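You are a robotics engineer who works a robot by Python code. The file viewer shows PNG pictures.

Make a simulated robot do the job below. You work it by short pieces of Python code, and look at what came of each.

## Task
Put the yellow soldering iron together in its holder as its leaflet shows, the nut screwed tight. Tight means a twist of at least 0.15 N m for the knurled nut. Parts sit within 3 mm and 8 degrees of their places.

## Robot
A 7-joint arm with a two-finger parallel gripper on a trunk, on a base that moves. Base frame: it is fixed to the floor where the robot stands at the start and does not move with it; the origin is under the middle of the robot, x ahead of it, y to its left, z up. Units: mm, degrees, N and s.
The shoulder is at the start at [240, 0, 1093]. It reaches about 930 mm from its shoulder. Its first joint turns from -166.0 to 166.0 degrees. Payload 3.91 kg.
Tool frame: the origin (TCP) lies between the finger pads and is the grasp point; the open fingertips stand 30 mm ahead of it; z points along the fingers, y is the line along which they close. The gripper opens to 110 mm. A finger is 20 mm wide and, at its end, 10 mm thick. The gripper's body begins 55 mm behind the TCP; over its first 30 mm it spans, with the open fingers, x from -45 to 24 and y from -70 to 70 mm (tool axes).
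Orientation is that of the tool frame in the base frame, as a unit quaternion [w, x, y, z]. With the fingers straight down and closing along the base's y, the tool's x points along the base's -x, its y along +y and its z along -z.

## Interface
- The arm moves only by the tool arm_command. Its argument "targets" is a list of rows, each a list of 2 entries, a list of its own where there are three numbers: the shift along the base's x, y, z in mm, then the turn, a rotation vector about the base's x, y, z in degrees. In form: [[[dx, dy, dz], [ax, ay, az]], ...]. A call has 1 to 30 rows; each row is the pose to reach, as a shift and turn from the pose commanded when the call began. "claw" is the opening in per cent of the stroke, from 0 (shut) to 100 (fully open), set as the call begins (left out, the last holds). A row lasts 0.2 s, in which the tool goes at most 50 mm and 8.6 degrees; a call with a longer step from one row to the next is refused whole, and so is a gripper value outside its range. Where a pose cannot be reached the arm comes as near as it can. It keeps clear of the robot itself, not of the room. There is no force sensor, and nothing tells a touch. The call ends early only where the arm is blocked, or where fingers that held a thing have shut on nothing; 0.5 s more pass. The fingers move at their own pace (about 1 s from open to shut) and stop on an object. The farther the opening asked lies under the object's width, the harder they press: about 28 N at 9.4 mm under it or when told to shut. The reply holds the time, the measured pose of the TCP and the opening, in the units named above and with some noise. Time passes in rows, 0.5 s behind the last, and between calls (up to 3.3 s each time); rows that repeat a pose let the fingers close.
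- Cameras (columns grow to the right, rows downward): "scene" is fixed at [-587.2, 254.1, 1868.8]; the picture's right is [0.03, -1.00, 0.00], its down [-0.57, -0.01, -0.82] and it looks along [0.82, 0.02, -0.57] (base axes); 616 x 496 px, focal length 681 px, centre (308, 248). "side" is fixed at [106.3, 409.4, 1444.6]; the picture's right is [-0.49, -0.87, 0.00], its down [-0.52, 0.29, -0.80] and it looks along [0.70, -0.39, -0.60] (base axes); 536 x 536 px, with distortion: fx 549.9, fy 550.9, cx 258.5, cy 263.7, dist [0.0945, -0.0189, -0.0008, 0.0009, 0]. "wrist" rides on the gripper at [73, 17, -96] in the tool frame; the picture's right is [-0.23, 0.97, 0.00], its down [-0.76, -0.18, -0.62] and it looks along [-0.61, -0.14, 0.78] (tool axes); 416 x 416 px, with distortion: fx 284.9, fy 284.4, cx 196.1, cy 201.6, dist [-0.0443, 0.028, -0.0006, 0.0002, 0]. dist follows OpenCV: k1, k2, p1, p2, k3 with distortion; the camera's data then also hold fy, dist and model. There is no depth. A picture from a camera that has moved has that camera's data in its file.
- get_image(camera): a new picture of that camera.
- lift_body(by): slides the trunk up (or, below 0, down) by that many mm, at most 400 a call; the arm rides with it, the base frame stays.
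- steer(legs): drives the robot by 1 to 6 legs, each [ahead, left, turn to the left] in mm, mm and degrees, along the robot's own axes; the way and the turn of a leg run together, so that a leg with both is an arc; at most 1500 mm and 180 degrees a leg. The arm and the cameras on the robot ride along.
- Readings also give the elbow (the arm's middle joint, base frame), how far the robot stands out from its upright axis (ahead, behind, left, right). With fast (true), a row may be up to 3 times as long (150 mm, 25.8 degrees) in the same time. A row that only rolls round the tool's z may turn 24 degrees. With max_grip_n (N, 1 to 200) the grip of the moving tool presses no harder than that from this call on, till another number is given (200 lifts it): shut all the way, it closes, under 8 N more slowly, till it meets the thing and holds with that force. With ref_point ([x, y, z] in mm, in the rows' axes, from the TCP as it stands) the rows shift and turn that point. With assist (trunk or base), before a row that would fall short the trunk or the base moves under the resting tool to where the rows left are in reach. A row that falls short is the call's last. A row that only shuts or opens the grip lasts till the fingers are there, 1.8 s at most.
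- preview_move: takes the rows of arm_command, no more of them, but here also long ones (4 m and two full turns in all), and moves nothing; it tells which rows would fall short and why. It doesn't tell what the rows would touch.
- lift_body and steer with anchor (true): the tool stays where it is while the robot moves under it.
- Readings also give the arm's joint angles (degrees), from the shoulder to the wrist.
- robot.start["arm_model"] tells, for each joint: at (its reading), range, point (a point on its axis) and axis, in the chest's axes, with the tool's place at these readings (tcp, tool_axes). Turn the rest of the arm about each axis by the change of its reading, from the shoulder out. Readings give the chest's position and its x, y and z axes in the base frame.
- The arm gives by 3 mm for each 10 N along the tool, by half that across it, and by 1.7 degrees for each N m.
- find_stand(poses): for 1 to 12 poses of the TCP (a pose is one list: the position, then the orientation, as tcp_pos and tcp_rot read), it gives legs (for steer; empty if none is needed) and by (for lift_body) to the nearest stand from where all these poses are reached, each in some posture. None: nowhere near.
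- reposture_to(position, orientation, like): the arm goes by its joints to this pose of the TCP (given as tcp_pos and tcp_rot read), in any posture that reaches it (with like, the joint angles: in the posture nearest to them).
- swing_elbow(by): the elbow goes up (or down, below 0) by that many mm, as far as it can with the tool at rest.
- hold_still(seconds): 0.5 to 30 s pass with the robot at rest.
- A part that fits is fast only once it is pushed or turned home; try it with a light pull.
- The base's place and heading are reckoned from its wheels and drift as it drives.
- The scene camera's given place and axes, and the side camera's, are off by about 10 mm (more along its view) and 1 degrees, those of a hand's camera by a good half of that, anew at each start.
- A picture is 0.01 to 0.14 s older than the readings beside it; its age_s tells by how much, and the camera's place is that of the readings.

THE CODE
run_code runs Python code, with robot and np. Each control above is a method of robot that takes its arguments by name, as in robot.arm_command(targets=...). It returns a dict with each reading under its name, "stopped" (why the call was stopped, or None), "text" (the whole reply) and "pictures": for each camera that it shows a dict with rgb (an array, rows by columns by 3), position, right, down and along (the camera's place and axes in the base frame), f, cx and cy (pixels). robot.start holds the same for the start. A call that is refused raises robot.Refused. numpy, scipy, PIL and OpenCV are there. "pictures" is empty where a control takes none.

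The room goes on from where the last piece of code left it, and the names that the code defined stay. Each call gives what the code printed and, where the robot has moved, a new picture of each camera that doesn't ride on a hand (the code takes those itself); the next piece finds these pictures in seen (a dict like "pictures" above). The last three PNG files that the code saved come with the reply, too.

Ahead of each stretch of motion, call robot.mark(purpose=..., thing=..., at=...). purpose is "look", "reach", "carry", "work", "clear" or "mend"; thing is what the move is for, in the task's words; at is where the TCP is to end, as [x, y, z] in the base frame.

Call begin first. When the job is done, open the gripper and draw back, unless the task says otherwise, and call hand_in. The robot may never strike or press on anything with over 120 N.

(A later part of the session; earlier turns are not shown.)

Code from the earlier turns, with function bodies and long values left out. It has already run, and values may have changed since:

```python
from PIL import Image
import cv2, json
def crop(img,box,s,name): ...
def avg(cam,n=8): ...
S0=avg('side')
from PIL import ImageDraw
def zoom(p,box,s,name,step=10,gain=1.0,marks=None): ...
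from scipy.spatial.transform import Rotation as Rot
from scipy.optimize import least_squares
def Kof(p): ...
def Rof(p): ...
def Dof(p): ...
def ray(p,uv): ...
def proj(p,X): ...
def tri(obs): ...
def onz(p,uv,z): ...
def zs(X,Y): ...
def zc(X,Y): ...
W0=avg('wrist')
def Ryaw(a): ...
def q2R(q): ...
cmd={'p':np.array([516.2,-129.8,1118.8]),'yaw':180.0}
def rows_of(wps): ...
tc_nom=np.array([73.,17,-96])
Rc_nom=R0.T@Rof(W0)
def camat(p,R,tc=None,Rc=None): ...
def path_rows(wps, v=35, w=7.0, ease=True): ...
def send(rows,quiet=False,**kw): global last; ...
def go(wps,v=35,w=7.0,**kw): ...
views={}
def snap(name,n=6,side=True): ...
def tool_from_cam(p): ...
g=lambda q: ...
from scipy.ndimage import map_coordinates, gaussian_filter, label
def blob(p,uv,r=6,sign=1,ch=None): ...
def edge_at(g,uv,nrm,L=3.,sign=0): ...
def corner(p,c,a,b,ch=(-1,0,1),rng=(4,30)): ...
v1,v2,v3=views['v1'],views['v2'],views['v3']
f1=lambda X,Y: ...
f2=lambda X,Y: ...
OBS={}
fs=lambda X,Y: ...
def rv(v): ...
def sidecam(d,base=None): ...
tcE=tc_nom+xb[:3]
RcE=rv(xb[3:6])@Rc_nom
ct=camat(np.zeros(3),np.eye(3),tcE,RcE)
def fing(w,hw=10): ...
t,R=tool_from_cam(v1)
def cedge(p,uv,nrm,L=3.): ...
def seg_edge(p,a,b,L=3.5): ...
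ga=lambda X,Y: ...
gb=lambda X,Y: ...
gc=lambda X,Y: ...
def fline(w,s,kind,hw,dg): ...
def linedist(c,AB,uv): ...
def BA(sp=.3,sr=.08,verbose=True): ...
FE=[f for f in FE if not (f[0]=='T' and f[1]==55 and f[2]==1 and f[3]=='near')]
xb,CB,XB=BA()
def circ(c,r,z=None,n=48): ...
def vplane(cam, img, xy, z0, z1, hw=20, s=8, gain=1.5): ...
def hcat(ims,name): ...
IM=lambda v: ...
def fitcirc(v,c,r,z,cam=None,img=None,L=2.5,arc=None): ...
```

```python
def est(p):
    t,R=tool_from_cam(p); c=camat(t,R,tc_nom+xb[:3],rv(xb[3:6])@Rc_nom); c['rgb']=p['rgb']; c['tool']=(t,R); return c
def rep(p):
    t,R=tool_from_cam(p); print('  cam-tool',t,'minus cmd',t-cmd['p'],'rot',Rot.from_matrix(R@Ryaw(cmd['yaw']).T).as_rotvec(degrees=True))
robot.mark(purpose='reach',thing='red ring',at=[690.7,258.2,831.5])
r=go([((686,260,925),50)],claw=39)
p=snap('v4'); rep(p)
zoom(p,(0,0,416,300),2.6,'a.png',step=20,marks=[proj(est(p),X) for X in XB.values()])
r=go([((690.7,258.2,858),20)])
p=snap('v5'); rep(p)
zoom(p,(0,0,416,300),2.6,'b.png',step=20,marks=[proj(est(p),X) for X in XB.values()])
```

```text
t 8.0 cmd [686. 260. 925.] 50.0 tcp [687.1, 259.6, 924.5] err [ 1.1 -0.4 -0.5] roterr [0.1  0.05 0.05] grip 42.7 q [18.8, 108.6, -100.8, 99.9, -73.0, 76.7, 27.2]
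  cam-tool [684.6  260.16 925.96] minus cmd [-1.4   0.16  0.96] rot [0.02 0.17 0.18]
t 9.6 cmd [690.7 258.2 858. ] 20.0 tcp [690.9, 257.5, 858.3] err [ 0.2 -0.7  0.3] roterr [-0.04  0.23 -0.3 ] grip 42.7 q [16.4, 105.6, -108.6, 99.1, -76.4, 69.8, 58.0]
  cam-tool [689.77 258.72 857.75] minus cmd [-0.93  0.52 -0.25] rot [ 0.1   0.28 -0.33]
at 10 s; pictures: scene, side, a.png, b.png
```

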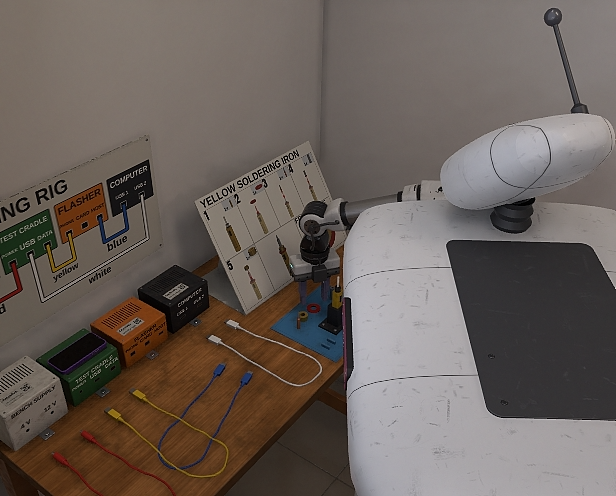

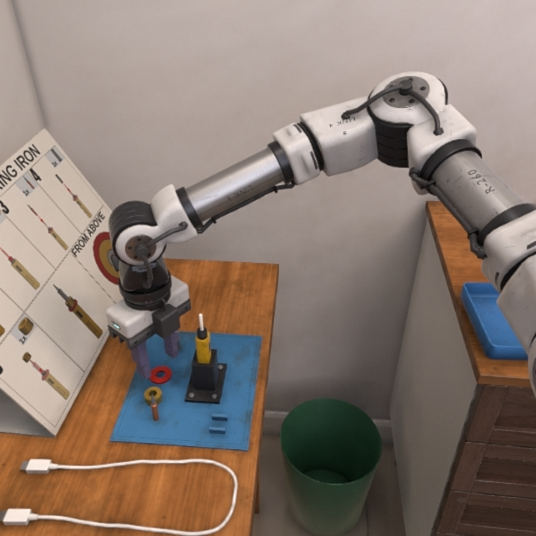

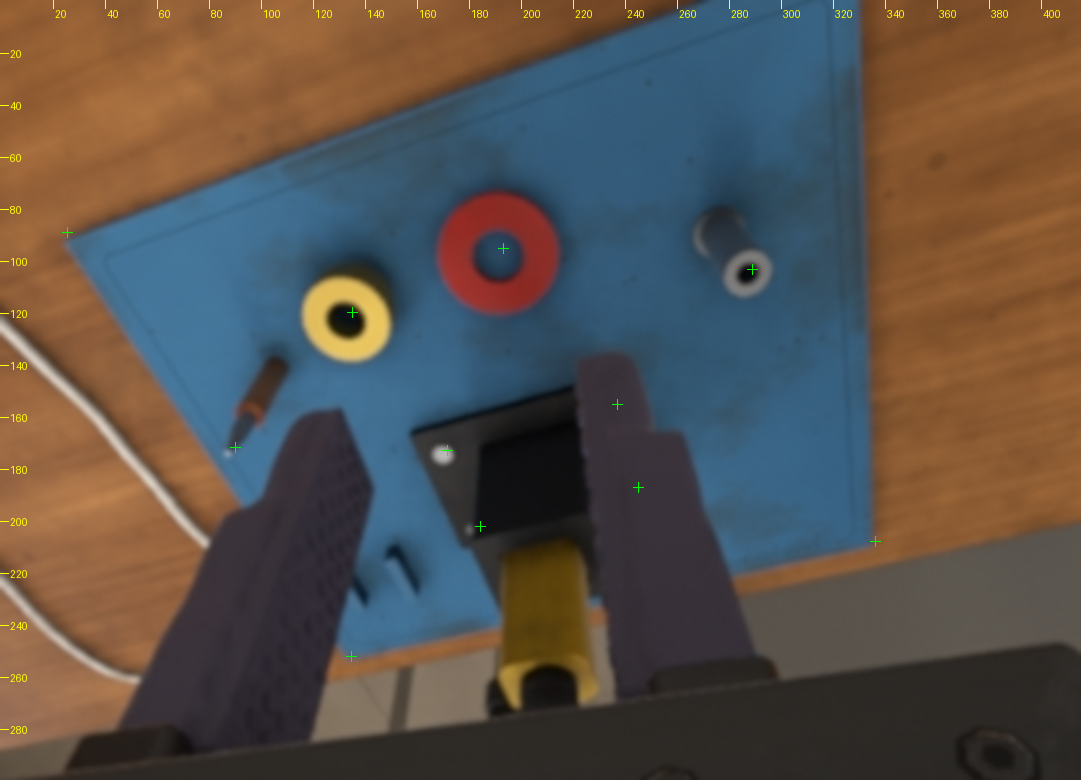

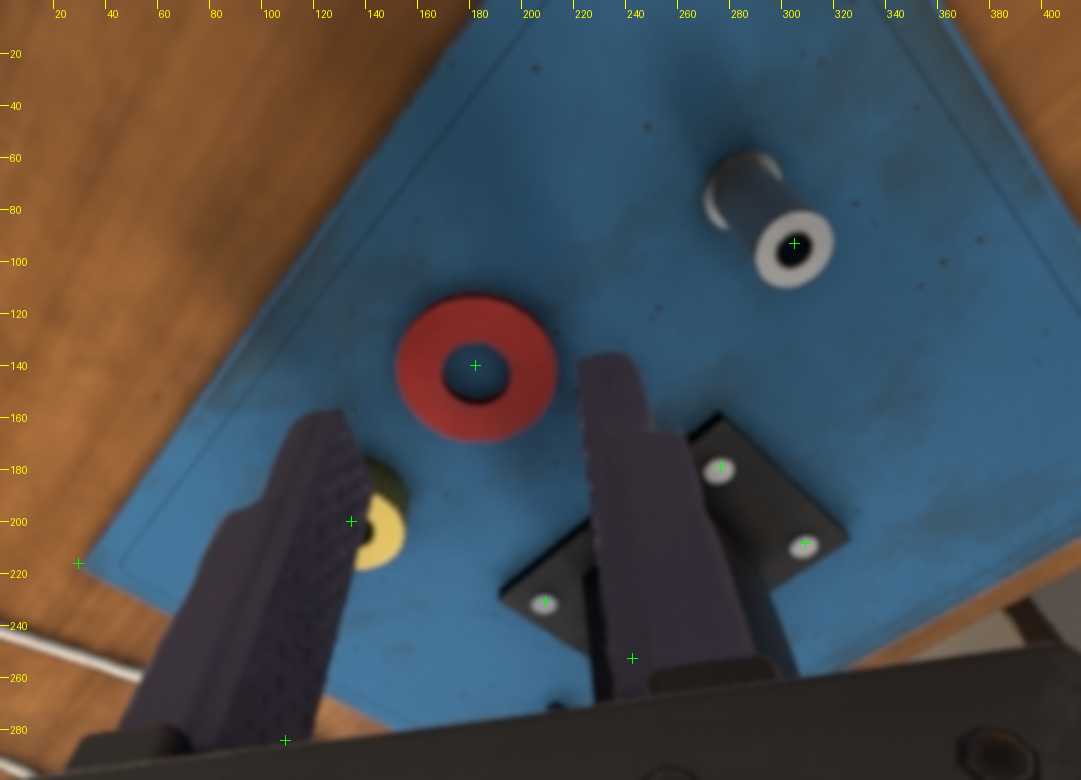

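```python
v4,v5=views['v4'],views['v5']
def circobs(v,k,r,z,arc=None):
    c=est(views[v]); f=fitcirc(v,XB[k],r,z,cam=c,L=4,arc=arc); f=fitcirc(v,f[:2],f[2]/2,z,cam=c,arc=arc); print(v,k,f); return proj(c,[f[0],f[1],z])[0]
OBS['v4']={'mNL':corner(v4,f2(66,238),f2(710,0),f2(238,500)),'mFR':corner(v4,f2(873,546),f2(860,0),f2(740,573)),'sNL':blob(v4,f2(442,454),8),
 'ring':circobs('v4','ring',17.2,804),'nut':circobs('v4','nut',12.6,814),'sleeve':blob(v4,f2(748,273),6.5,-1),'tip':f2(228,453)}
OBS['v5']={'mNL':corner(v5,f2(81,568),f2(485,0),f2(170,610)),'sNL':blob(v5,f2(544,605),8),'sFL':blob(v5,f2(719,470),9),'sFR':blob(v5,f2(804,547),9),
 'ring':circobs('v5','ring',17.2,804),'sleeve':blob(v5,f2(794,250),10.5,-1)}
def BA(src='cam',sp=.7,sr=.15,verbose=2):
    names=sorted({k for o in OBS.values() for k in o}); vs=[v for v in OBS if v!='S']
    X0=[XB[k] if k in XB else tri([((CB['S'] if v=='S' else est(views[v])),OBS[v][k]) for v in OBS if k in OBS[v]])[0] for k in names]
    T={v:(tool_from_cam(views[v]) if src=='cam' else (views[v]['cmd'][0],Ryaw(views[v]['cmd'][1]))) for v in vs}
    def cams(x):
        tc=tc_nom+x[:3]; Rc=rv(x[3:6])@Rc_nom; C={'S':sidecam(x[6:12]),'T':camat(np.zeros(3),np.eye(3),tc,Rc)}
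        for i,v in enumerate(vs):
            d=x[14+6*i:20+6*i]; t,R=T[v][0]+d[:3],rv(d[3:])@T[v][1]; C[v]=camat(t,R,tc,Rc); C[v]['tool']=(t,R)
        return C
    n0=14+6*len(vs)
    def fres(x,C):
        o=[]
        for cam,w,s,kind,E in FE:
            AB=np.array(fline(w,s,kind,10+x[12],x[13]),float)
            if cam!='T': t,R=C[cam]['tool']; AB=t+AB@R.T
            o+=[linedist(C['T' if cam=='T' else 'S'],AB,e) for e in E]
        return np.array(o)
    def res(x):
        C=cams(x); X=dict(zip(names,x[n0:].reshape(-1,3))); o=[]
        for v in OBS:
            ks=list(OBS[v]); sg=np.array([(.15 if k[0]=='m' or k[:2] in('sN','sF') else (1. if v=='S' and k in('nut','ring') else .3)) for k in ks])
            o+=list(((proj(C[v],[X[k] for k in ks])-np.array([OBS[v][k] for k in ks]))/sg[:,None]).ravel())
        o+=list(x[:3]/6)+list(x[3:6]/.6)+list(x[6:9]/10)+list(x[9:12]/1)+[x[12]/.5,x[13]/1]
        o+=list((x[14:n0].reshape(-1,6)/np.array([sp]*3+[sr]*3)).ravel())
        o+=list(fres(x,C)/.3)
        for grp in (['mFL','mFR','mNL','mNR'],['sFL','sFR','sNL','sNR']):
            z=np.array([X[k][2] for k in grp]); o+=list((z-z.mean())/.1)
        return np.array(o)
    x0=np.r_[np.zeros(n0),np.ravel(X0)]; x0[:12]=xb[:12]
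    s=least_squares(res,x0,loss='soft_l1',f_scale=2)
    x=s.x; sd=np.sqrt(np.diag(np.linalg.inv(s.jac.T@s.jac))); C=cams(x); X=dict(zip(names,x[n0:].reshape(-1,3)))
    if verbose:
        print(src,'cost',s.cost,len(s.fun)-len(x),'he',x[:6],sd[:6],'\nside',x[6:12],'finger',x[12:14]); 
        for i,v in enumerate(vs):
            t,R=C[v]['tool']; tcm,Rcm=tool_from_cam(views[v])
            print(v,'est-cam',t-tcm,Rot.from_matrix(R@Rcm.T).as_rotvec(degrees=True),'est-cmd',t-views[v]['cmd'][0],Rot.from_matrix(R@Ryaw(views[v]['cmd'][1]).T).as_rotvec(degrees=True),'est-tcp',t-views[v]['tcp'])
    if verbose>1:
        for i,k in enumerate(names): print(k,X[k],sd[n0+3*i:n0+3*i+3],{v:(proj(C[v],X[k])[0]-OBS[v][k]).round(1).tolist() for v in OBS if k in OBS[v]})
    return x,C,X
W0['cmd']=(np.array([516.2,-129.8,1118.8]),180.); W0['tcp']=np.array(robot.start['tcp_pos'])
_=BA('cam',verbose=1)
xb,CB,XB=BA('cmd',.4,.1)
```

```text
v4 ring [688.21 258.51  34.74   0.05  72.  ]
v4 nut [649.31 284.18  25.54   0.06  72.  ]
v5 ring [688.8  258.28  34.58   0.06  72.  ]
cam cost 28.436481577243104 107 he [-3.87  7.8   4.56  0.46  0.12 -0.37] [0.29 0.24 0.45 0.07 0.1  0.08] 
side [ 1.73  1.04 -1.94  0.09 -0.5  -0.31] finger [-0.39  0.62]
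v0 est-cam [0.41 0.31 0.38] [ 0.16 -0.17 -0.02] est-cmd [-0.29 -0.28 -0.08] [ 0.04 -0.17 -0.02] est-tcp [-0.29 -0.58  0.12]
v1 est-cam [-0.71  0.25 -0.15] [-0.08  0.04 -0.  ] est-cmd [-0.14 -0.16  1.09] [-0.21  0.23  0.28] est-tcp [ 1.16 -0.26 -0.61]
v2 est-cam [-0.23  0.47 -0.05] [-0.05  0.08  0.02] est-cmd [0.55 0.89 0.45] [-0.31  0.08 -0.01] est-tcp [-0.15 -1.61  0.15]
v3 est-cam [-0.49 -0.46  0.4 ] [0.04 0.   0.  ] est-cmd [-0.94 -1.    0.02] [ 0.16 -0.08 -0.03] est-tcp [-1.64 -0.1  -0.28]
v4 est-cam [ 0.88 -0.71 -0.77] [ 0.11 -0.08 -0.07] est-cmd [-0.51 -0.55  0.2 ] [0.13 0.1  0.11] est-tcp [-1.61 -0.15  0.7 ]
v5 est-cam [0.18 0.08 0.12] [-0.06  0.03  0.1 ] est-cmd [-0.75  0.59 -0.13] [ 0.05  0.3  -0.24] est-tcp [-0.95  1.29 -0.43]
cmd cost 38.564290934291975 107 he [-4.15  7.88  5.14  0.51  0.1  -0.34] [0.26 0.2  0.39 0.06 0.09 0.07] 
side [ 2.06  0.29 -4.87  0.15 -0.63 -0.35] finger [-0.43  0.43]
v0 est-cam [0.83 0.7  0.59] [ 0.18 -0.07 -0.01] est-cmd [0.13 0.1  0.12] [ 0.07 -0.07 -0.01] est-tcp [ 0.13 -0.2   0.32]
v1 est-cam [-1.09  0.28 -1.07] [ 0.01 -0.12 -0.09] est-cmd [-0.52 -0.13  0.18] [-0.12  0.06  0.19] est-tcp [ 0.78 -0.23 -1.52]
v2 est-cam [-0.21  0.03 -0.3 ] [ 0.15 -0.04  0.02] est-cmd [0.57 0.45 0.2 ] [-0.1  -0.04 -0.01] est-tcp [-0.13 -2.05 -0.1 ]
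v3 est-cam [ 0.29 -0.04  0.18] [-0.02 -0.   -0.04] est-cmd [-0.16 -0.58 -0.19] [ 0.11 -0.08 -0.07] est-tcp [-0.86  0.32 -0.49]
v4 est-cam [ 1.48 -0.63 -1.22] [ 0.04 -0.16 -0.11] est-cmd [ 0.08 -0.47 -0.25] [0.06 0.01 0.07] est-tcp [-1.02 -0.07  0.25]
v5 est-cam [0.84 0.15 0.2 ] [-0.13 -0.27  0.2 ] est-cmd [-0.09  0.67 -0.05] [-0.03  0.   -0.13] est-tcp [-0.29  1.37 -0.35]
mFL [797.32 234.76 801.25] [0.41 0.39 0.53] {'v2': [-0.1, -0.1], 'v3': [0.1, 0.1], 'S': [-0.1, 0.1]}
mFR [688.62  79.72 801.23] [0.35 0.43 0.53] {'v0': [0.0, 0.0], 'v1': [-0.1, -0.0], 'v2': [-0.0, 0.2], 'v3': [-0.1, -0.2], 'S': [-0.0, -0.1], 'v4': [-0.1, -0.0]}
mNL [617.23 360.58 801.24] [0.35 0.46 0.52] {'v1': [-0.1, -0.1], 'S': [-0.0, -0.2], 'v4': [-0.0, 0.0], 'v5': [-0.0, -0.1]}
mNR [508.58 204.99 801.24] [0.45 0.37 0.52] {'v2': [-0.1, -0.0], 'v3': [0.1, -0.0], 'S': [-0.0, -0.0]}
nut [652.01 283.67 814.28] [0.3  0.35 0.64] {'v1': [0.3, 0.1], 'v2': [-0.1, -0.0], 'v3': [-0.2, 0.5], 'S': [-0.1, 1.4], 'v4': [0.0, -0.4]}
ring [690.26 258.38 804.83] [0.28 0.34 0.6 ] {'v1': [0.1, 0.2], 'v2': [-0.1, 0.1], 'v3': [-0.3, 0.7], 'S': [-0.1, 0.7], 'v4': [-0.2, -0.1], 'v5': [-0.1, -0.2]}
rod [641.23 203.46 939.2 ] [0.28 0.4  0.51] {'v2': [0.1, -0.1], 'v3': [0.0, 0.3], 'S': [0.0, 0.3]}
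sFL [674.84 200.77 808.45] [0.26 0.31 0.51] {'v2': [0.0, 0.2], 'v3': [-0.0, -0.1], 'v5': [-0.0, 0.0]}
sFR [655.29 172.97 808.46] [0.28 0.32 0.51] {'v1': [0.0, 0.1], 'S': [0.1, -0.1], 'v5': [-0.1, 0.0]}
sNL [627.23 234.09 808.47] [0.27 0.3  0.5 ] {'v1': [-0.1, -0.0], 'v2': [0.2, -0.1], 'v3': [-0.1, -0.1], 'S': [-0.1, -0.0], 'v4': [0.1, 0.1], 'v5': [0.1, 0.1]}
sNR [607.84 206.16 808.54] [0.29 0.31 0.51] {'v1': [-0.0, 0.0], 'v2': [0.0, -0.0], 'v3': [0.1, -0.1], 'S': [0.1, 0.2]}
sleeve [732.88 212.76 835.81] [0.28 0.36 0.57] {'v2': [0.1, 0.0], 'v3': [0.0, -0.0], 'S': [-0.0, 0.1], 'v4': [0.0, 0.1], 'v5': [0.0, 0.0]}
tip [618.36 292.55 851.47] [0.33 0.34 0.55] {'v1': [0.4, -0.2], 'v3': [0.0, -0.1], 'v4': [0.4, 0.1]}
at 10 s; pictures: none, as the robot has not moved
```

```python
robot.mark(purpose='reach',thing='red ring',at=[690.3,258.0,831.7])
r=go([((690.3,258.0,831.7),20)],v=12)
p=snap('v6'); rep(p)
def estc(p):
    c=camat(p['cmd'][0],Ryaw(p['cmd'][1]),tc_nom+xb[:3],rv(xb[3:6])@Rc_nom); c['rgb']=p['rgb']; c['tool']=(p['cmd'][0],Ryaw(p['cmd'][1])); return c
zoom(p,(0,0,416,300),2.6,'a.png',step=20,marks=[proj(estc(p),X) for X in XB.values()])
print(fitcirc('v6',(0,0),17.2,26.9,cam=CB['T'],L=4))
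zoom(p['side'],(120,310,240,430),8,'b.png')
```

```text
t 10.6 cmd [690.3 258.  831.7] 20.0 tcp [691.3, 257.1, 832.6] err [ 1.  -0.9  0.9] roterr [ 0.11  0.02 -0.08] grip 42.7 q [15.8, 103.6, -110.7, 98.7, -78.6, 68.0, 58.3]
  cam-tool [691.45 257.34 832.94] minus cmd [ 1.15 -0.66  1.24] rot [-0.03  0.18 -0.22]
[ 0.38 -0.48 33.91  0.06 72.  ]
at 11 s; pictures: scene, side, a.png, b.png
```

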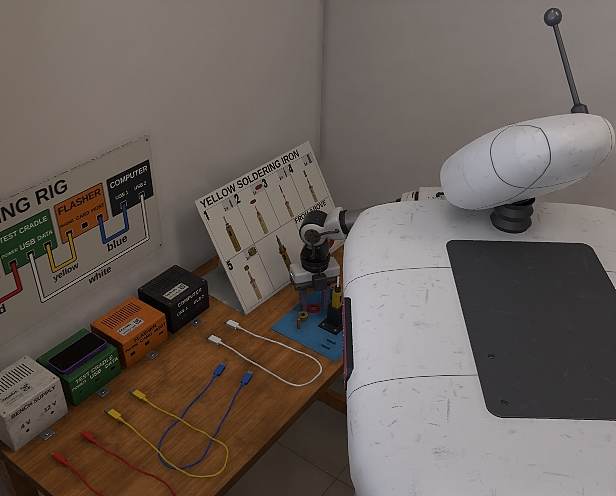

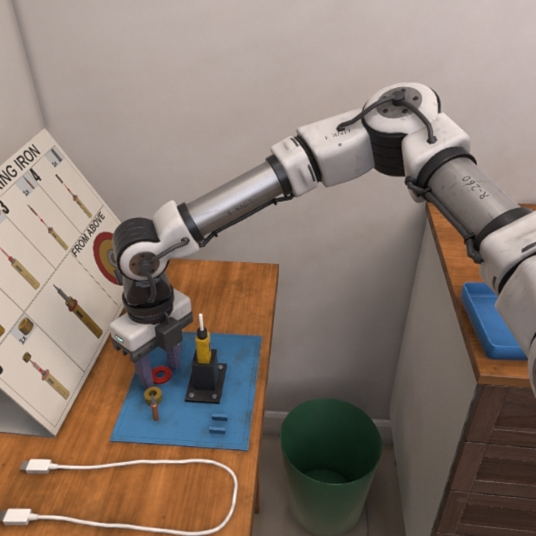

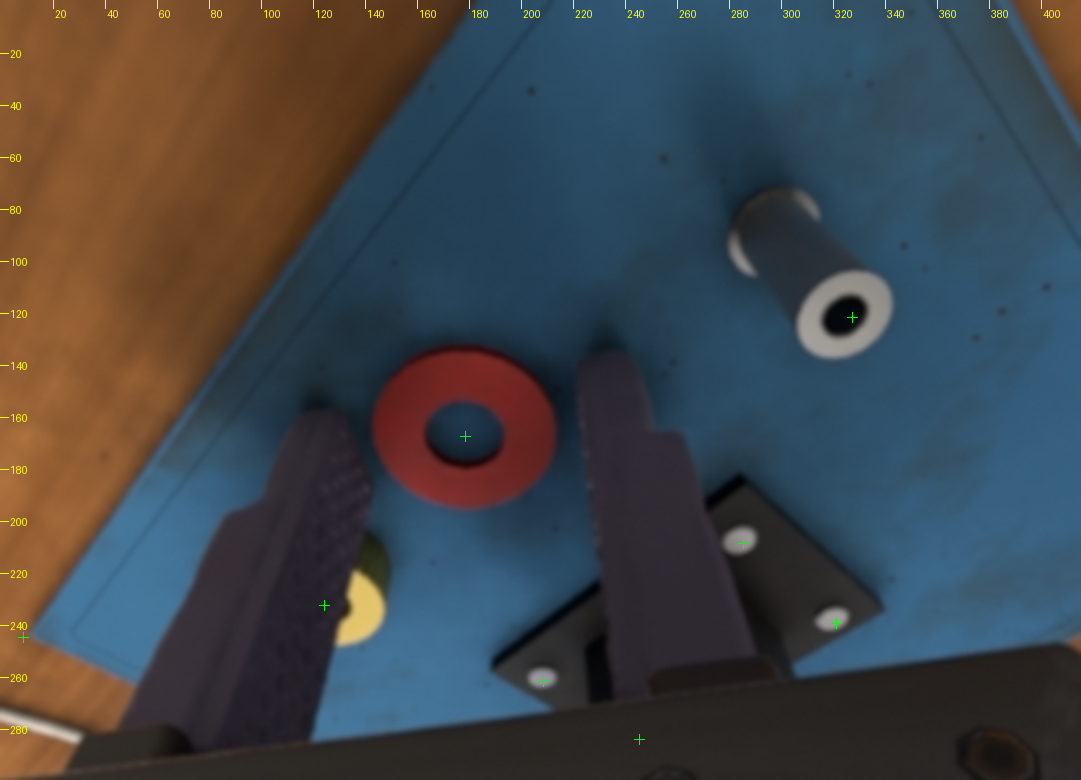

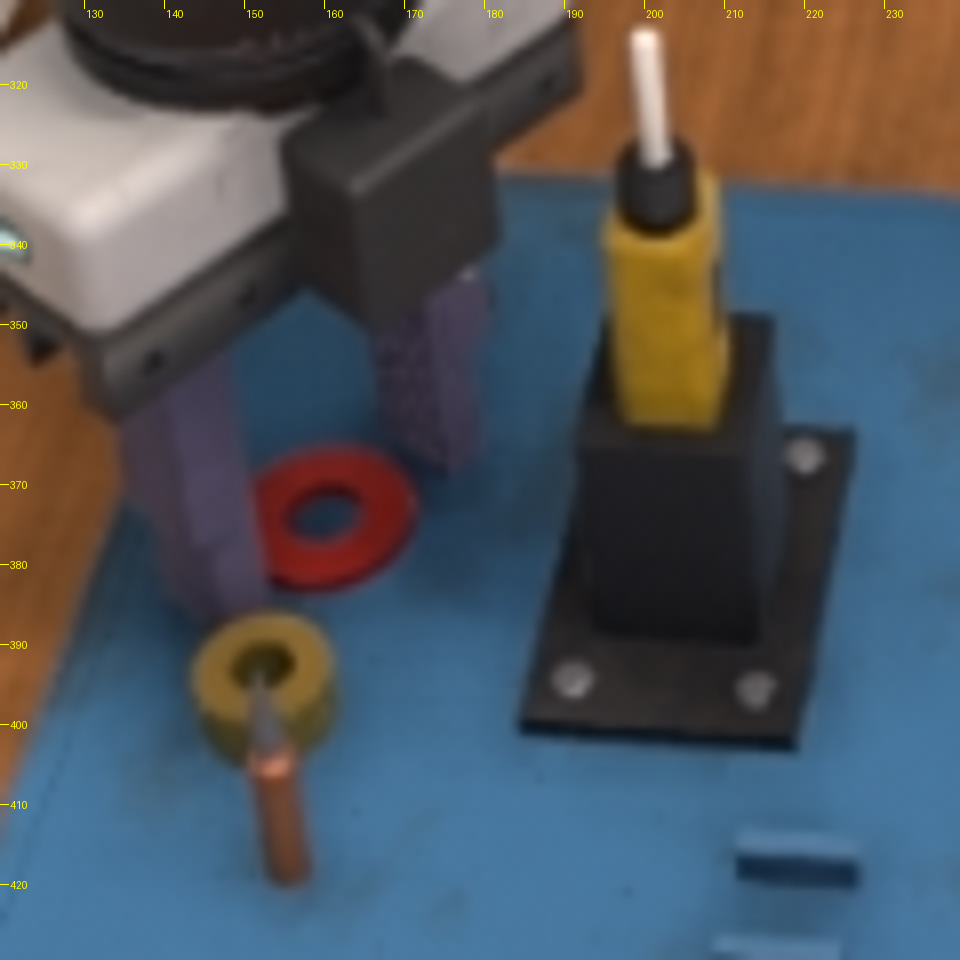

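```python
old=views['v6']; v6=snap('v6'); print(np.abs(old['rgb']-v6['rgb']).mean())
OBS['v6']={'mNL':corner(v6,f2(31,634),f2(470,0),f2(128,682)),'sNL':blob(v6,f2(542,678),9),'sFL':blob(v6,f2(739,540),10),'sFR':blob(v6,f2(832,619),10),
 'ring':circobs('v6','ring',17.2,804),'sleeve':blob(v6,f2(844,316),13,-1)}
xb,CB,XB=BA('cmd',.5,.15)
```

```text
0.391529331545858
v6 ring [690.25 257.92  34.51   0.06  72.  ]
cmd cost 35.94652239967369 119 he [-4.01  7.91  4.88  0.51  0.1  -0.34] [0.28 0.23 0.4  0.07 0.1  0.07] 
side [ 1.15  0.69 -4.13  0.13 -0.62 -0.33] finger [-0.41  0.53]
v0 est-cam [0.81 0.62 0.54] [ 0.15 -0.08 -0.03] est-cmd [0.11 0.03 0.08] [ 0.04 -0.08 -0.03] est-tcp [ 0.11 -0.27  0.28]
v1 est-cam [-1.12  0.31 -1.05] [-0.01 -0.11 -0.04] est-cmd [-0.55 -0.1   0.2 ] [-0.15  0.07  0.24] est-tcp [ 0.75 -0.2  -1.5 ]
v2 est-cam [-0.24  0.24 -0.37] [ 0.12 -0.03  0.03] est-cmd [0.54 0.65 0.13] [-0.13 -0.04  0.  ] est-tcp [-0.16 -1.85 -0.17]
v3 est-cam [ 0.15 -0.12  0.11] [ 0.04 -0.03 -0.02] est-cmd [-0.3  -0.65 -0.27] [ 0.17 -0.12 -0.05] est-tcp [-1.    0.25 -0.57]
v4 est-cam [ 1.42 -0.6  -1.42] [ 0.07 -0.16 -0.08] est-cmd [ 0.03 -0.45 -0.46] [0.1  0.01 0.1 ] est-tcp [-1.07 -0.05  0.04]
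v5 est-cam [ 0.77  0.26 -0.13] [-0.12 -0.28  0.23] est-cmd [-0.16  0.78 -0.38] [-0.01  0.   -0.11] est-tcp [-0.36  1.48 -0.68]
v6 est-cam [-0.83  0.52 -0.38] [-0.01 -0.13  0.14] est-cmd [ 0.33 -0.13  0.86] [-0.04  0.05 -0.08] est-tcp [-0.67  0.77 -0.04]
mFL [797.53 234.9  800.92] [0.46 0.41 0.56] {'v2': [-0.1, -0.1], 'v3': [0.1, 0.1], 'S': [-0.1, 0.0]}
mFR [688.73  79.63 800.9 ] [0.4  0.48 0.56] {'v0': [0.0, 0.0], 'v1': [-0.1, -0.1], 'v2': [0.0, 0.2], 'v3': [-0.0, -0.1], 'S': [-0.0, -0.1], 'v4': [-0.0, -0.0]}
mNL [616.98 360.85 800.91] [0.38 0.45 0.55] {'v1': [-0.1, -0.1], 'S': [-0.0, -0.1], 'v4': [-0.0, 0.0], 'v5': [0.0, -0.0], 'v6': [-0.0, -0.0]}
mNR [508.33 204.98 800.91] [0.49 0.4  0.55] {'v2': [-0.0, -0.0], 'v3': [0.1, 0.0], 'S': [-0.0, 0.0]}
nut [651.92 283.84 814.01] [0.32 0.34 0.67] {'v1': [0.3, 0.2], 'v2': [-0.2, -0.0], 'v3': [-0.2, 0.4], 'S': [-0.1, 1.4], 'v4': [0.0, -0.4]}
ring [690.22 258.51 804.67] [0.31 0.32 0.59] {'v1': [0.0, 0.3], 'v2': [-0.1, 0.2], 'v3': [-0.3, 0.8], 'S': [-0.1, 0.6], 'v4': [-0.2, -0.0], 'v5': [-0.1, -0.1], 'v6': [-0.1, -0.2]}
rod [641.17 203.61 939.26] [0.31 0.42 0.54] {'v2': [0.1, -0.1], 'v3': [0.0, 0.2], 'S': [0.0, 0.2]}
sFL [674.84 200.82 808.16] [0.29 0.31 0.54] {'v2': [0.0, 0.2], 'v3': [-0.0, -0.0], 'v5': [-0.0, 0.0], 'v6': [-0.0, 0.0]}
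sFR [655.3  172.99 808.16] [0.31 0.34 0.54] {'v1': [0.0, 0.1], 'S': [0.1, -0.1], 'v5': [-0.1, -0.0], 'v6': [0.0, 0.0]}
sNL [627.14 234.19 808.17] [0.3  0.3  0.53] {'v1': [-0.1, -0.0], 'v2': [0.2, -0.2], 'v3': [-0.1, -0.2], 'S': [-0.1, -0.0], 'v4': [0.0, 0.0], 'v5': [0.1, 0.1], 'v6': [0.1, 0.0]}
sNR [607.74 206.2  808.24] [0.33 0.32 0.54] {'v1': [-0.0, 0.0], 'v2': [0.0, -0.0], 'v3': [0.1, -0.1], 'S': [0.1, 0.2]}
sleeve [732.96 212.87 835.59] [0.3  0.36 0.57] {'v2': [0.1, 0.0], 'v3': [0.0, -0.1], 'S': [-0.0, 0.1], 'v4': [0.0, 0.1], 'v5': [0.0, -0.0], 'v6': [0.0, 0.0]}
tip [618.18 292.68 851.26] [0.35 0.34 0.58] {'v1': [0.3, -0.1], 'v3': [-0.0, -0.1], 'v4': [0.4, 0.1]}
at 11 s; pictures: none, as the robot has not moved
```

```python
r=send([((690.3,258.2,830.8),20)]*3,claw=0,max_grip_n=15)
p=snap('v7'); rep(p)
zoom(p,(100,100,300,280),5,'a.png',step=20,gain=1.5)
print(fitcirc('v7',(0,0),17.2,27,cam=CB['T'],L=4))
```

```text
t 12.2 cmd [690.3 258.2 830.8] 20.0 tcp [691.2, 257.3, 832.6] err [ 0.9 -0.9  1.8] roterr [ 0.13 -0.09 -0.08] grip 32.9 q [15.8, 103.6, -110.8, 98.7, -78.7, 67.9, 58.3]
  cam-tool [689.06 258.7  832.36] minus cmd [-1.24  0.5   1.56] rot [ 0.04  0.13 -0.1 ]
[ 0.15 -0.09 34.02  0.36 72.  ]
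at 12 s; pictures: scene, side, a.png
```

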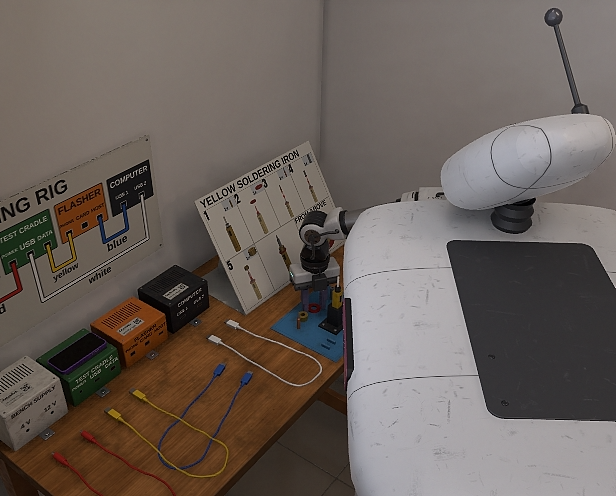

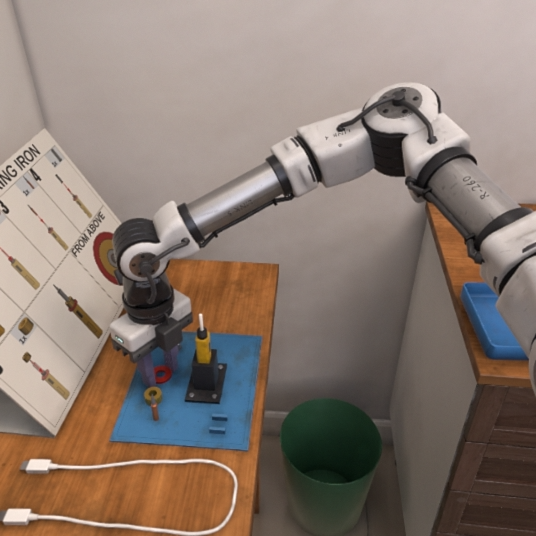

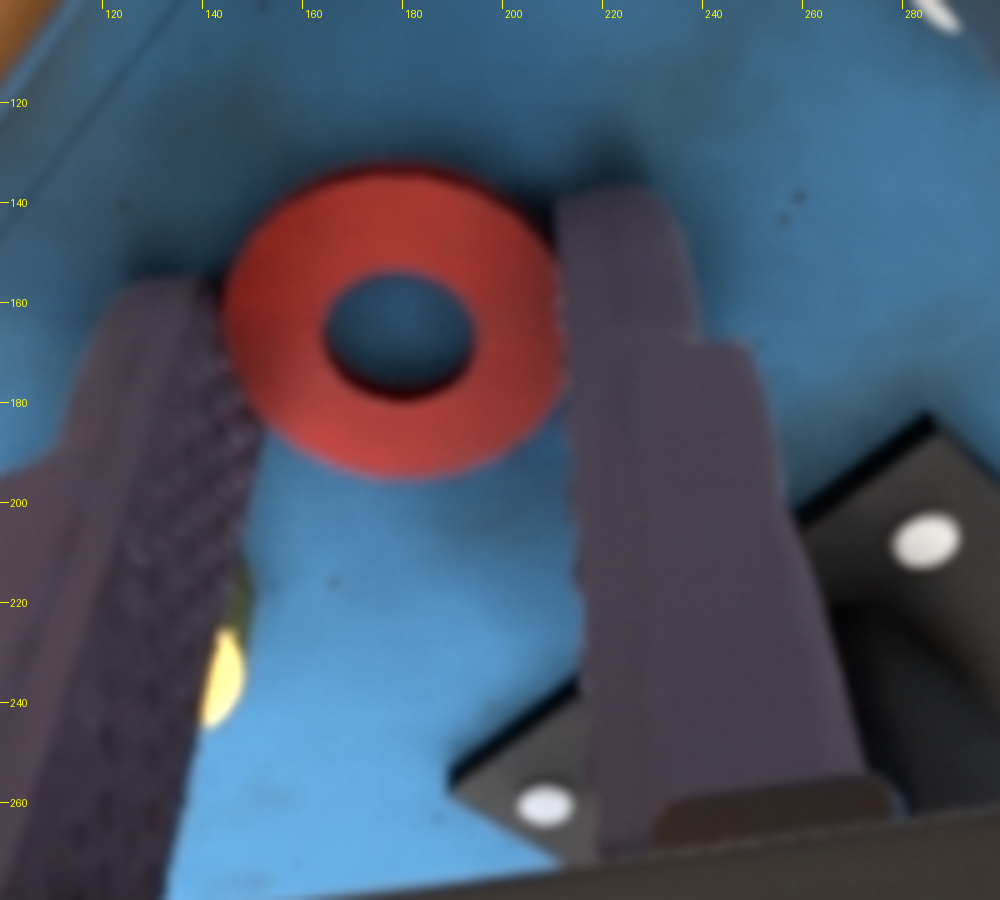

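```python
robot.mark(purpose='carry',thing='red ring',at=[641.2,203.6,931])
r=go([((690.3,258.2,880),22),((680,247,975),55),((641.2,203.6,982),80)],v=32)
p=snap('v8'); rep(p)
zoom(p,(0,0,416,300),2.6,'a.png',step=20,marks=[proj(estc(p),X) for X in XB.values()])
print(fitcirc('v8',(0,0),17.2,27.7,cam=CB['T'],L=4))
zoom(p['side'],(160,260,250,370),8,'b.png')
```

```text
t 14.9 cmd [641.2 203.6 982. ] 80.0 tcp [640.6, 203.3, 982.2] err [-0.6 -0.3  0.2] roterr [ 0.15 -0.18 -0.14] grip 32.9 q [31.3, 108.7, -87.9, 112.4, -72.0, 84.7, 0.8]
  cam-tool [640.28 203.17 982.38] minus cmd [-0.92 -0.43  0.38] rot [ 0.09 -0.02 -0.12]
[ 0.21  0.06 34.61  0.6  72.  ]
at 15 s; pictures: scene, side, a.png, b.png
```

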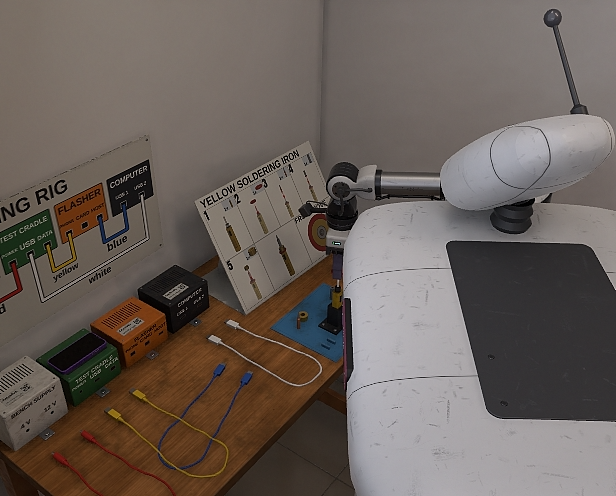

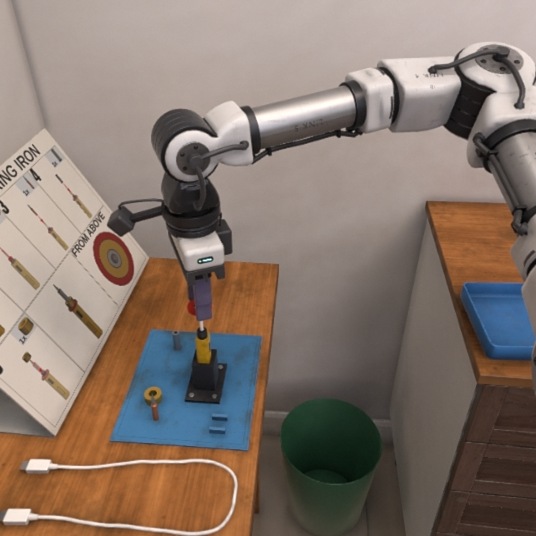

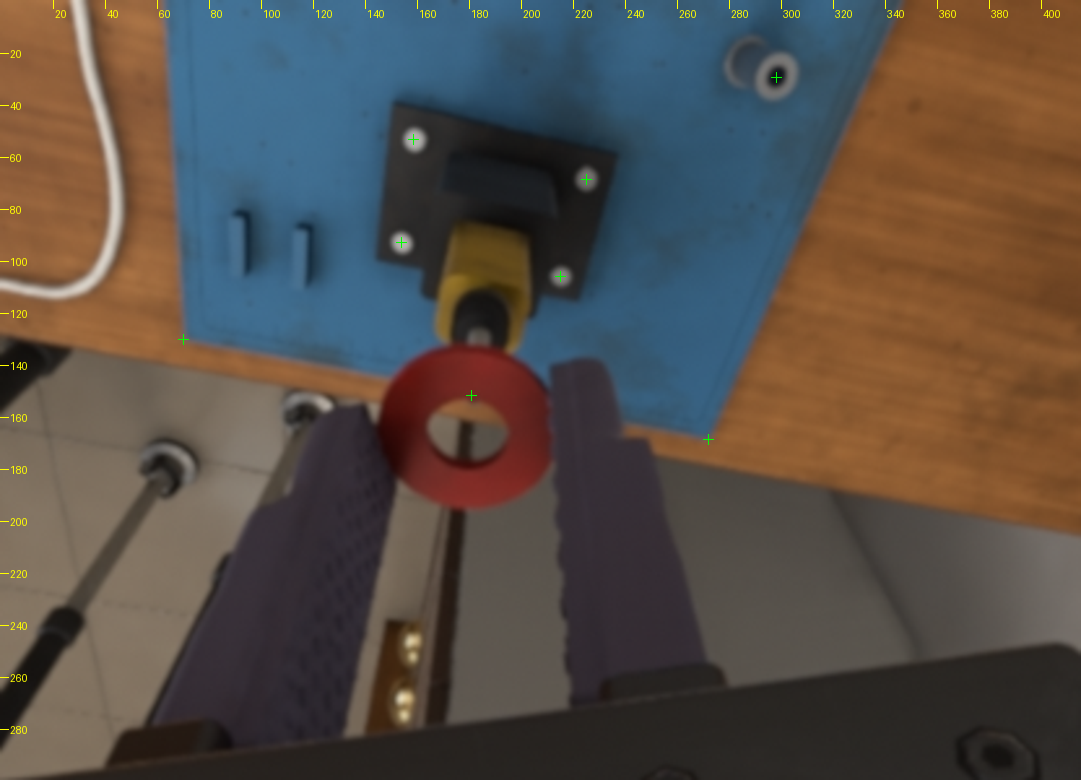

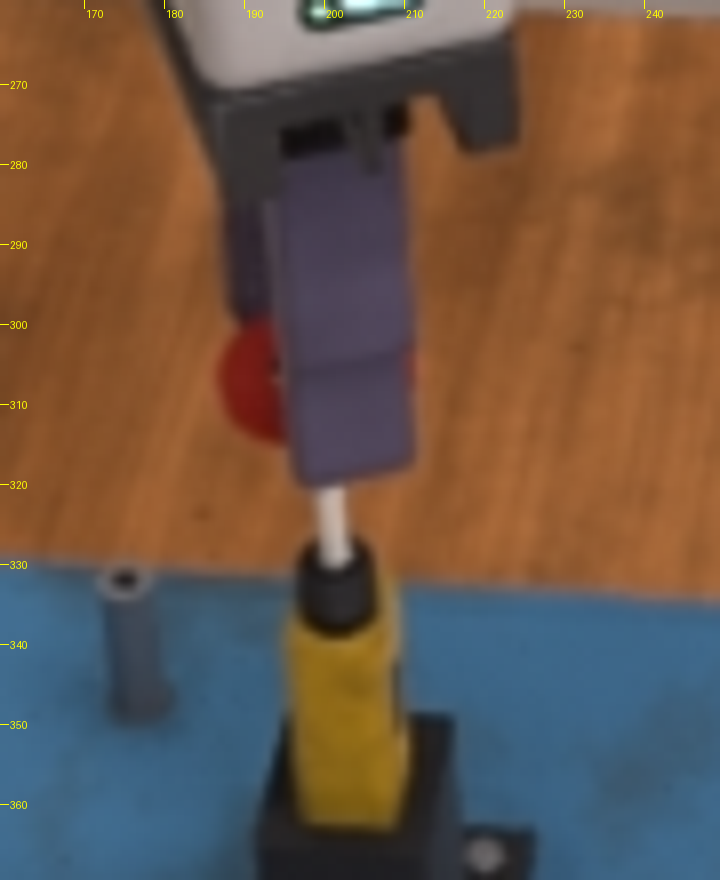

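```python
NB={'mFL':('mFR','mNL'),'mFR':('mFL','mNR'),'mNR':('mFR','mNL'),'mNL':('mFL','mNR')}
def autoobs(v,keys,rng=(4,22)):
    p=views[v]; c=estc(p); o={}
    for k in keys:
        uv=proj(c,XB[k])[0]; sc=c['f']/((XB[k]-c['position'])@c['along'])
        if k in NB: o[k]=corner(p,uv,*[proj(c,XB[k]+.25*(XB[n]-XB[k]))[0] for n in NB[k]],rng=rng)
        elif k=='sleeve': o[k]=blob(p,uv,4.2*sc,-1)
        else: o[k]=blob(p,uv,5*sc)
    return o
def pnp(v,o,sp=.6,sr=.15,quiet=False):
    p=views[v]; t0,R0=p['cmd'][0],Ryaw(p['cmd'][1]); tc=tc_nom+xb[:3]; Rc=rv(xb[3:6])@Rc_nom
    X=np.array([XB[k] for k in o]); U=np.array(list(o.values()))
    f=lambda x:np.r_[((proj(camat(t0+x[:3],rv(x[3:])@R0,tc,Rc),X)-U)/.1).ravel(),x[:3]/sp,x[3:]/sr]
    s=least_squares(f,np.zeros(6),loss='soft_l1',f_scale=2); x=s.x; sd=np.sqrt(np.diag(np.linalg.inv(s.jac.T@s.jac)))
    c=camat(t0+x[:3],rv(x[3:])@R0,tc,Rc); c['tool']=(t0+x[:3],rv(x[3:])@R0); c['rgb']=p['rgb']
    if not quiet: print(v,'pose',c['tool'][0],'minus cmd',x,'sd',sd[:3],'maxres',np.abs(s.fun[:-6]).max()*.1)
    return c
OBS['v8']=autoobs('v8',['sNL','sNR','sFL','sFR','mNR','mFR','sleeve'])
c=pnp('v8',OBS['v8'])
r=go([((641.2,203.6,947),80)],v=14)
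p=snap('v9'); rep(p)
zoom(p,(0,0,416,300),2.6,'a.png',step=20,marks=[proj(estc(p),X) for X in XB.values()])
zoom(p,(130,110,230,210),9,'b.png',gain=1.8)
```

```text
v8 pose [641.01 203.61 982.14] minus cmd [-0.19  0.01  0.14  0.07 -0.01 -0.11] sd [0.24 0.21 0.16] maxres 0.23202402201486905
t 16.1 cmd [641.2 203.6 947. ] 80.0 tcp [641.5, 202.9, 948.0] err [ 0.3 -0.7  1. ] roterr [ 0.15 -0.18 -0.23] grip 32.9 q [30.7, 106.4, -91.7, 113.5, -75.6, 81.9, 1.8]
  cam-tool [640.8  202.91 946.59] minus cmd [-0.4  -0.69 -0.41] rot [ 0.05 -0.1  -0.12]
at 16 s; pictures: scene, side, a.png, b.png
```

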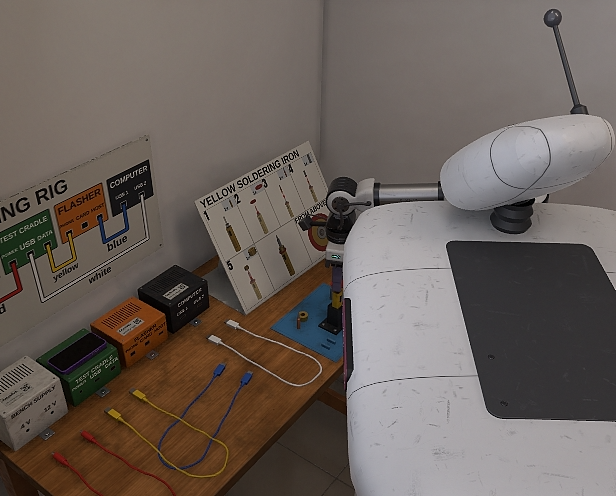

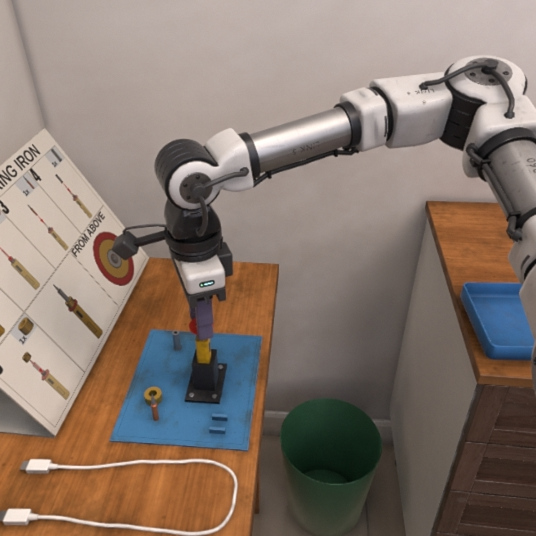

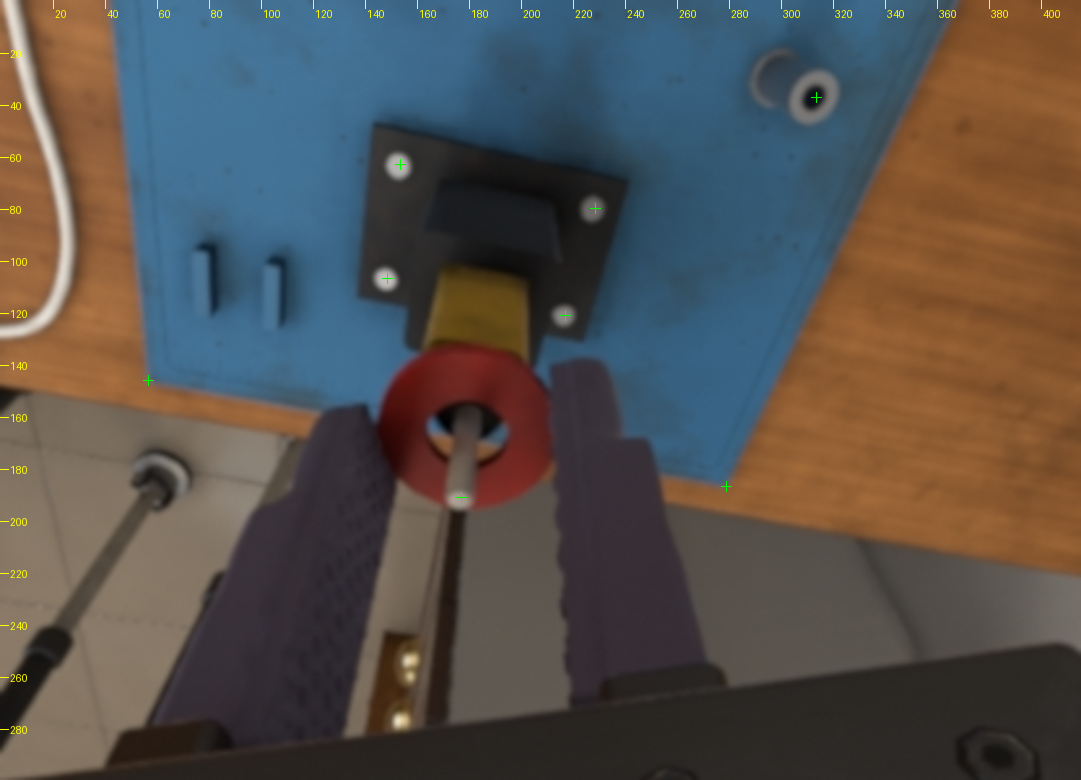

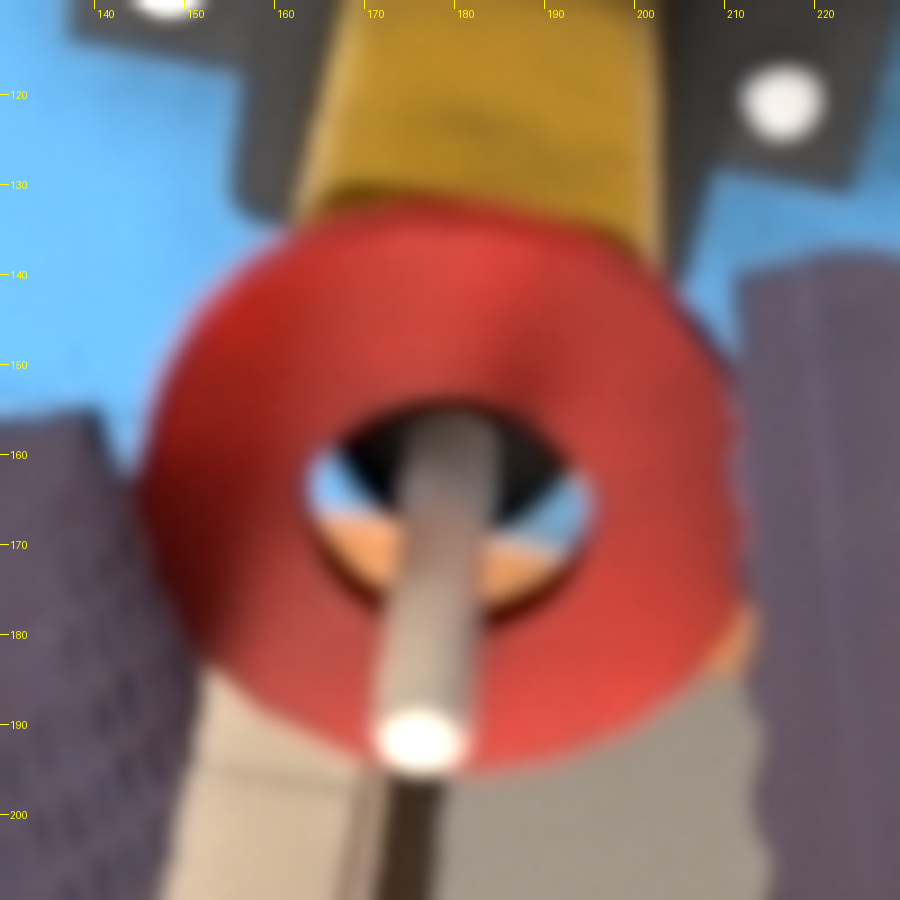

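```python
v9=views['v9']
OBS['v9']=autoobs('v9',['sNL','sNR','sFL','sFR','mNR','mFR','sleeve'])
OBS['v9']['rod']=np.array([130+419/9-.5,110+740/9-.5])
xb,CB,XB=BA('cmd',.5,.15)
t,R=CB['v9']['tool']
print('rod in tool',R.T@(XB['rod']-t))
f=fitcirc('v8',(0,0),7.5,27.7,cam=CB['T'],arc=np.arange(-80,81,5.)); print('ring hole near arc',f)
f=fitcirc('v8',(0,0),17.2,27.7,cam=CB['T'],arc=np.arange(130,280,5.)); print('ring far arc',f)
f=fitcirc('v8',(0,0),7.5,31.4,cam=CB['T'],arc=np.r_[100:165:5.,205:270:5.]); print('ring hole bottom',f)
ms=[proj(CB['T'],circ((.2,0),7.5,27.7)),proj(CB['T'],circ((.2,0),17.2,27.7)),proj(CB['v9'],circ(XB['rod'],6.9,912)),proj(CB['v9'],circ(XB['rod'],2.5))]
zoom(v9,(130,110,230,210),9,'b.png',gain=1.5,marks=ms)
ms=[proj(CB['v8'],circ(XB['rod'],6.9,912)),proj(CB['v8'],circ(XB['rod'],6.9,899.5)),proj(CB['v8'],circ(XB['rod'],2.5,912))]
zoom(views['v8'],(155,90,215,150),14,'a.png',gain=2,marks=ms)
```

```text
cmd cost 39.935593361204255 149 he [-4.03  7.94  4.92  0.52  0.1  -0.33] [0.27 0.22 0.39 0.06 0.09 0.07] 
side [ 1.13  0.48 -4.19  0.12 -0.62 -0.3 ] finger [-0.41  0.52]
v0 est-cam [0.81 0.62 0.55] [ 0.16 -0.08 -0.03] est-cmd [0.11 0.03 0.08] [ 0.04 -0.08 -0.03] est-tcp [ 0.11 -0.27  0.28]
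v1 est-cam [-1.14  0.29 -1.01] [-0.02 -0.11 -0.01] est-cmd [-0.58 -0.12  0.23] [-0.15  0.08  0.27] est-tcp [ 0.72 -0.22 -1.47]
v2 est-cam [-0.26  0.21 -0.35] [ 0.12 -0.03  0.07] est-cmd [0.52 0.62 0.15] [-0.13 -0.04  0.04] est-tcp [-0.18 -1.88 -0.15]
v3 est-cam [ 0.12 -0.12  0.11] [ 0.04 -0.03  0.02] est-cmd [-0.33 -0.66 -0.26] [ 0.16 -0.11 -0.01] est-tcp [-1.03  0.24 -0.56]
v4 est-cam [ 1.39 -0.6  -1.4 ] [ 0.05 -0.16 -0.04] est-cmd [-0.01 -0.44 -0.43] [0.08 0.01 0.14] est-tcp [-1.11 -0.04  0.07]
v5 est-cam [ 0.68  0.23 -0.18] [-0.12 -0.26  0.25] est-cmd [-0.24  0.75 -0.44] [-0.01  0.02 -0.08] est-tcp [-0.44  1.45 -0.74]
v6 est-cam [-0.93  0.49 -0.42] [-0.01 -0.11  0.16] est-cmd [ 0.23 -0.16  0.82] [-0.04  0.07 -0.05] est-tcp [-0.77  0.74 -0.08]
v8 est-cam [ 0.75  0.47 -0.25] [-0.04  0.02  0.04] est-cmd [-0.17  0.05  0.13] [ 0.05  0.   -0.08] est-tcp [ 0.43  0.35 -0.07]
v9 est-cam [0.86 0.72 0.25] [-0.05  0.06 -0.  ] est-cmd [ 0.47  0.02 -0.16] [ 0.   -0.03 -0.12] est-tcp [ 0.17  0.72 -1.16]
mFL [797.47 234.93 800.93] [0.44 0.38 0.53] {'v2': [-0.1, -0.1], 'v3': [0.1, 0.1], 'S': [-0.1, 0.0]}
mFR [688.77  79.56 800.92] [0.36 0.45 0.53] {'v0': [0.0, 0.0], 'v1': [-0.1, -0.0], 'v2': [-0.0, 0.2], 'v3': [-0.0, -0.1], 'S': [-0.0, -0.1], 'v4': [-0.0, -0.0], 'v8': [0.1, -0.1], 'v9': [-0.1, -0.0]}
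mNL [616.88 360.76 800.92] [0.36 0.44 0.52] {'v1': [-0.1, -0.1], 'S': [-0.0, -0.2], 'v4': [-0.0, 0.0], 'v5': [0.0, -0.0], 'v6': [-0.0, -0.0]}
mNR [508.32 204.84 800.92] [0.46 0.36 0.52] {'v2': [-0.0, -0.0], 'v3': [0.1, 0.0], 'S': [-0.0, -0.0], 'v8': [-0.1, -0.1], 'v9': [0.0, 0.1]}
nut [651.86 283.78 814.02] [0.3  0.32 0.66] {'v1': [0.3, 0.2], 'v2': [-0.2, -0.0], 'v3': [-0.2, 0.4], 'S': [-0.1, 1.3], 'v4': [0.0, -0.4]}
ring [690.16 258.47 804.7 ] [0.29 0.3  0.57] {'v1': [0.1, 0.3], 'v2': [-0.1, 0.2], 'v3': [-0.3, 0.8], 'S': [-0.1, 0.6], 'v4': [-0.2, -0.0], 'v5': [-0.1, -0.1], 'v6': [-0.1, -0.2]}
rod [641.17 203.54 939.26] [0.26 0.35 0.49] {'v2': [0.1, -0.1], 'v3': [0.0, 0.2], 'S': [0.0, 0.2], 'v9': [-0.0, -0.0]}
sFL [674.82 200.87 808.2 ] [0.25 0.28 0.51] {'v2': [0.0, 0.2], 'v3': [-0.0, -0.1], 'v5': [-0.1, 0.0], 'v6': [-0.1, -0.0], 'v8': [-0.0, 0.1], 'v9': [0.1, 0.1]}
sFR [655.25 172.99 808.17] [0.27 0.3  0.51] {'v1': [0.0, 0.0], 'S': [0.1, -0.0], 'v5': [-0.1, 0.0], 'v6': [0.0, 0.0], 'v8': [0.0, 0.0], 'v9': [0.0, -0.0]}
sNL [627.1  234.12 808.2 ] [0.27 0.27 0.51] {'v1': [-0.1, 0.0], 'v2': [0.2, -0.1], 'v3': [-0.1, -0.1], 'S': [-0.1, -0.0], 'v4': [0.0, 0.0], 'v5': [0.1, 0.1], 'v6': [0.2, 0.0], 'v8': [-0.1, -0.1], 'v9': [-0.0, -0.1]}
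sNR [607.71 206.16 808.27] [0.29 0.28 0.51] {'v1': [-0.0, 0.0], 'v2': [0.0, -0.0], 'v3': [0.1, -0.1], 'S': [0.1, 0.2], 'v8': [0.0, 0.0], 'v9': [-0.0, -0.0]}
sleeve [732.9  212.9  835.64] [0.27 0.3  0.51] {'v2': [0.1, -0.0], 'v3': [0.0, -0.1], 'S': [-0.0, 0.1], 'v4': [-0.0, 0.1], 'v5': [0.0, -0.0], 'v6': [0.0, 0.0], 'v8': [-0.1, -0.1], 'v9': [0.0, 0.0]}
tip [618.12 292.61 851.26] [0.33 0.32 0.56] {'v1': [0.3, -0.1], 'v3': [-0.0, -0.1], 'v4': [0.4, 0.1]}
rod in tool [-0.17 -0.48  7.58]
ring hole near arc [-0.2  -0.12 15.15  0.17 33.  ]
ring far arc [-0.79 -0.26 33.21  0.12 30.  ]
ring hole bottom [-0.68 -0.3  15.23  0.1  26.  ]
at 16 s; pictures: b.png, a.png
```

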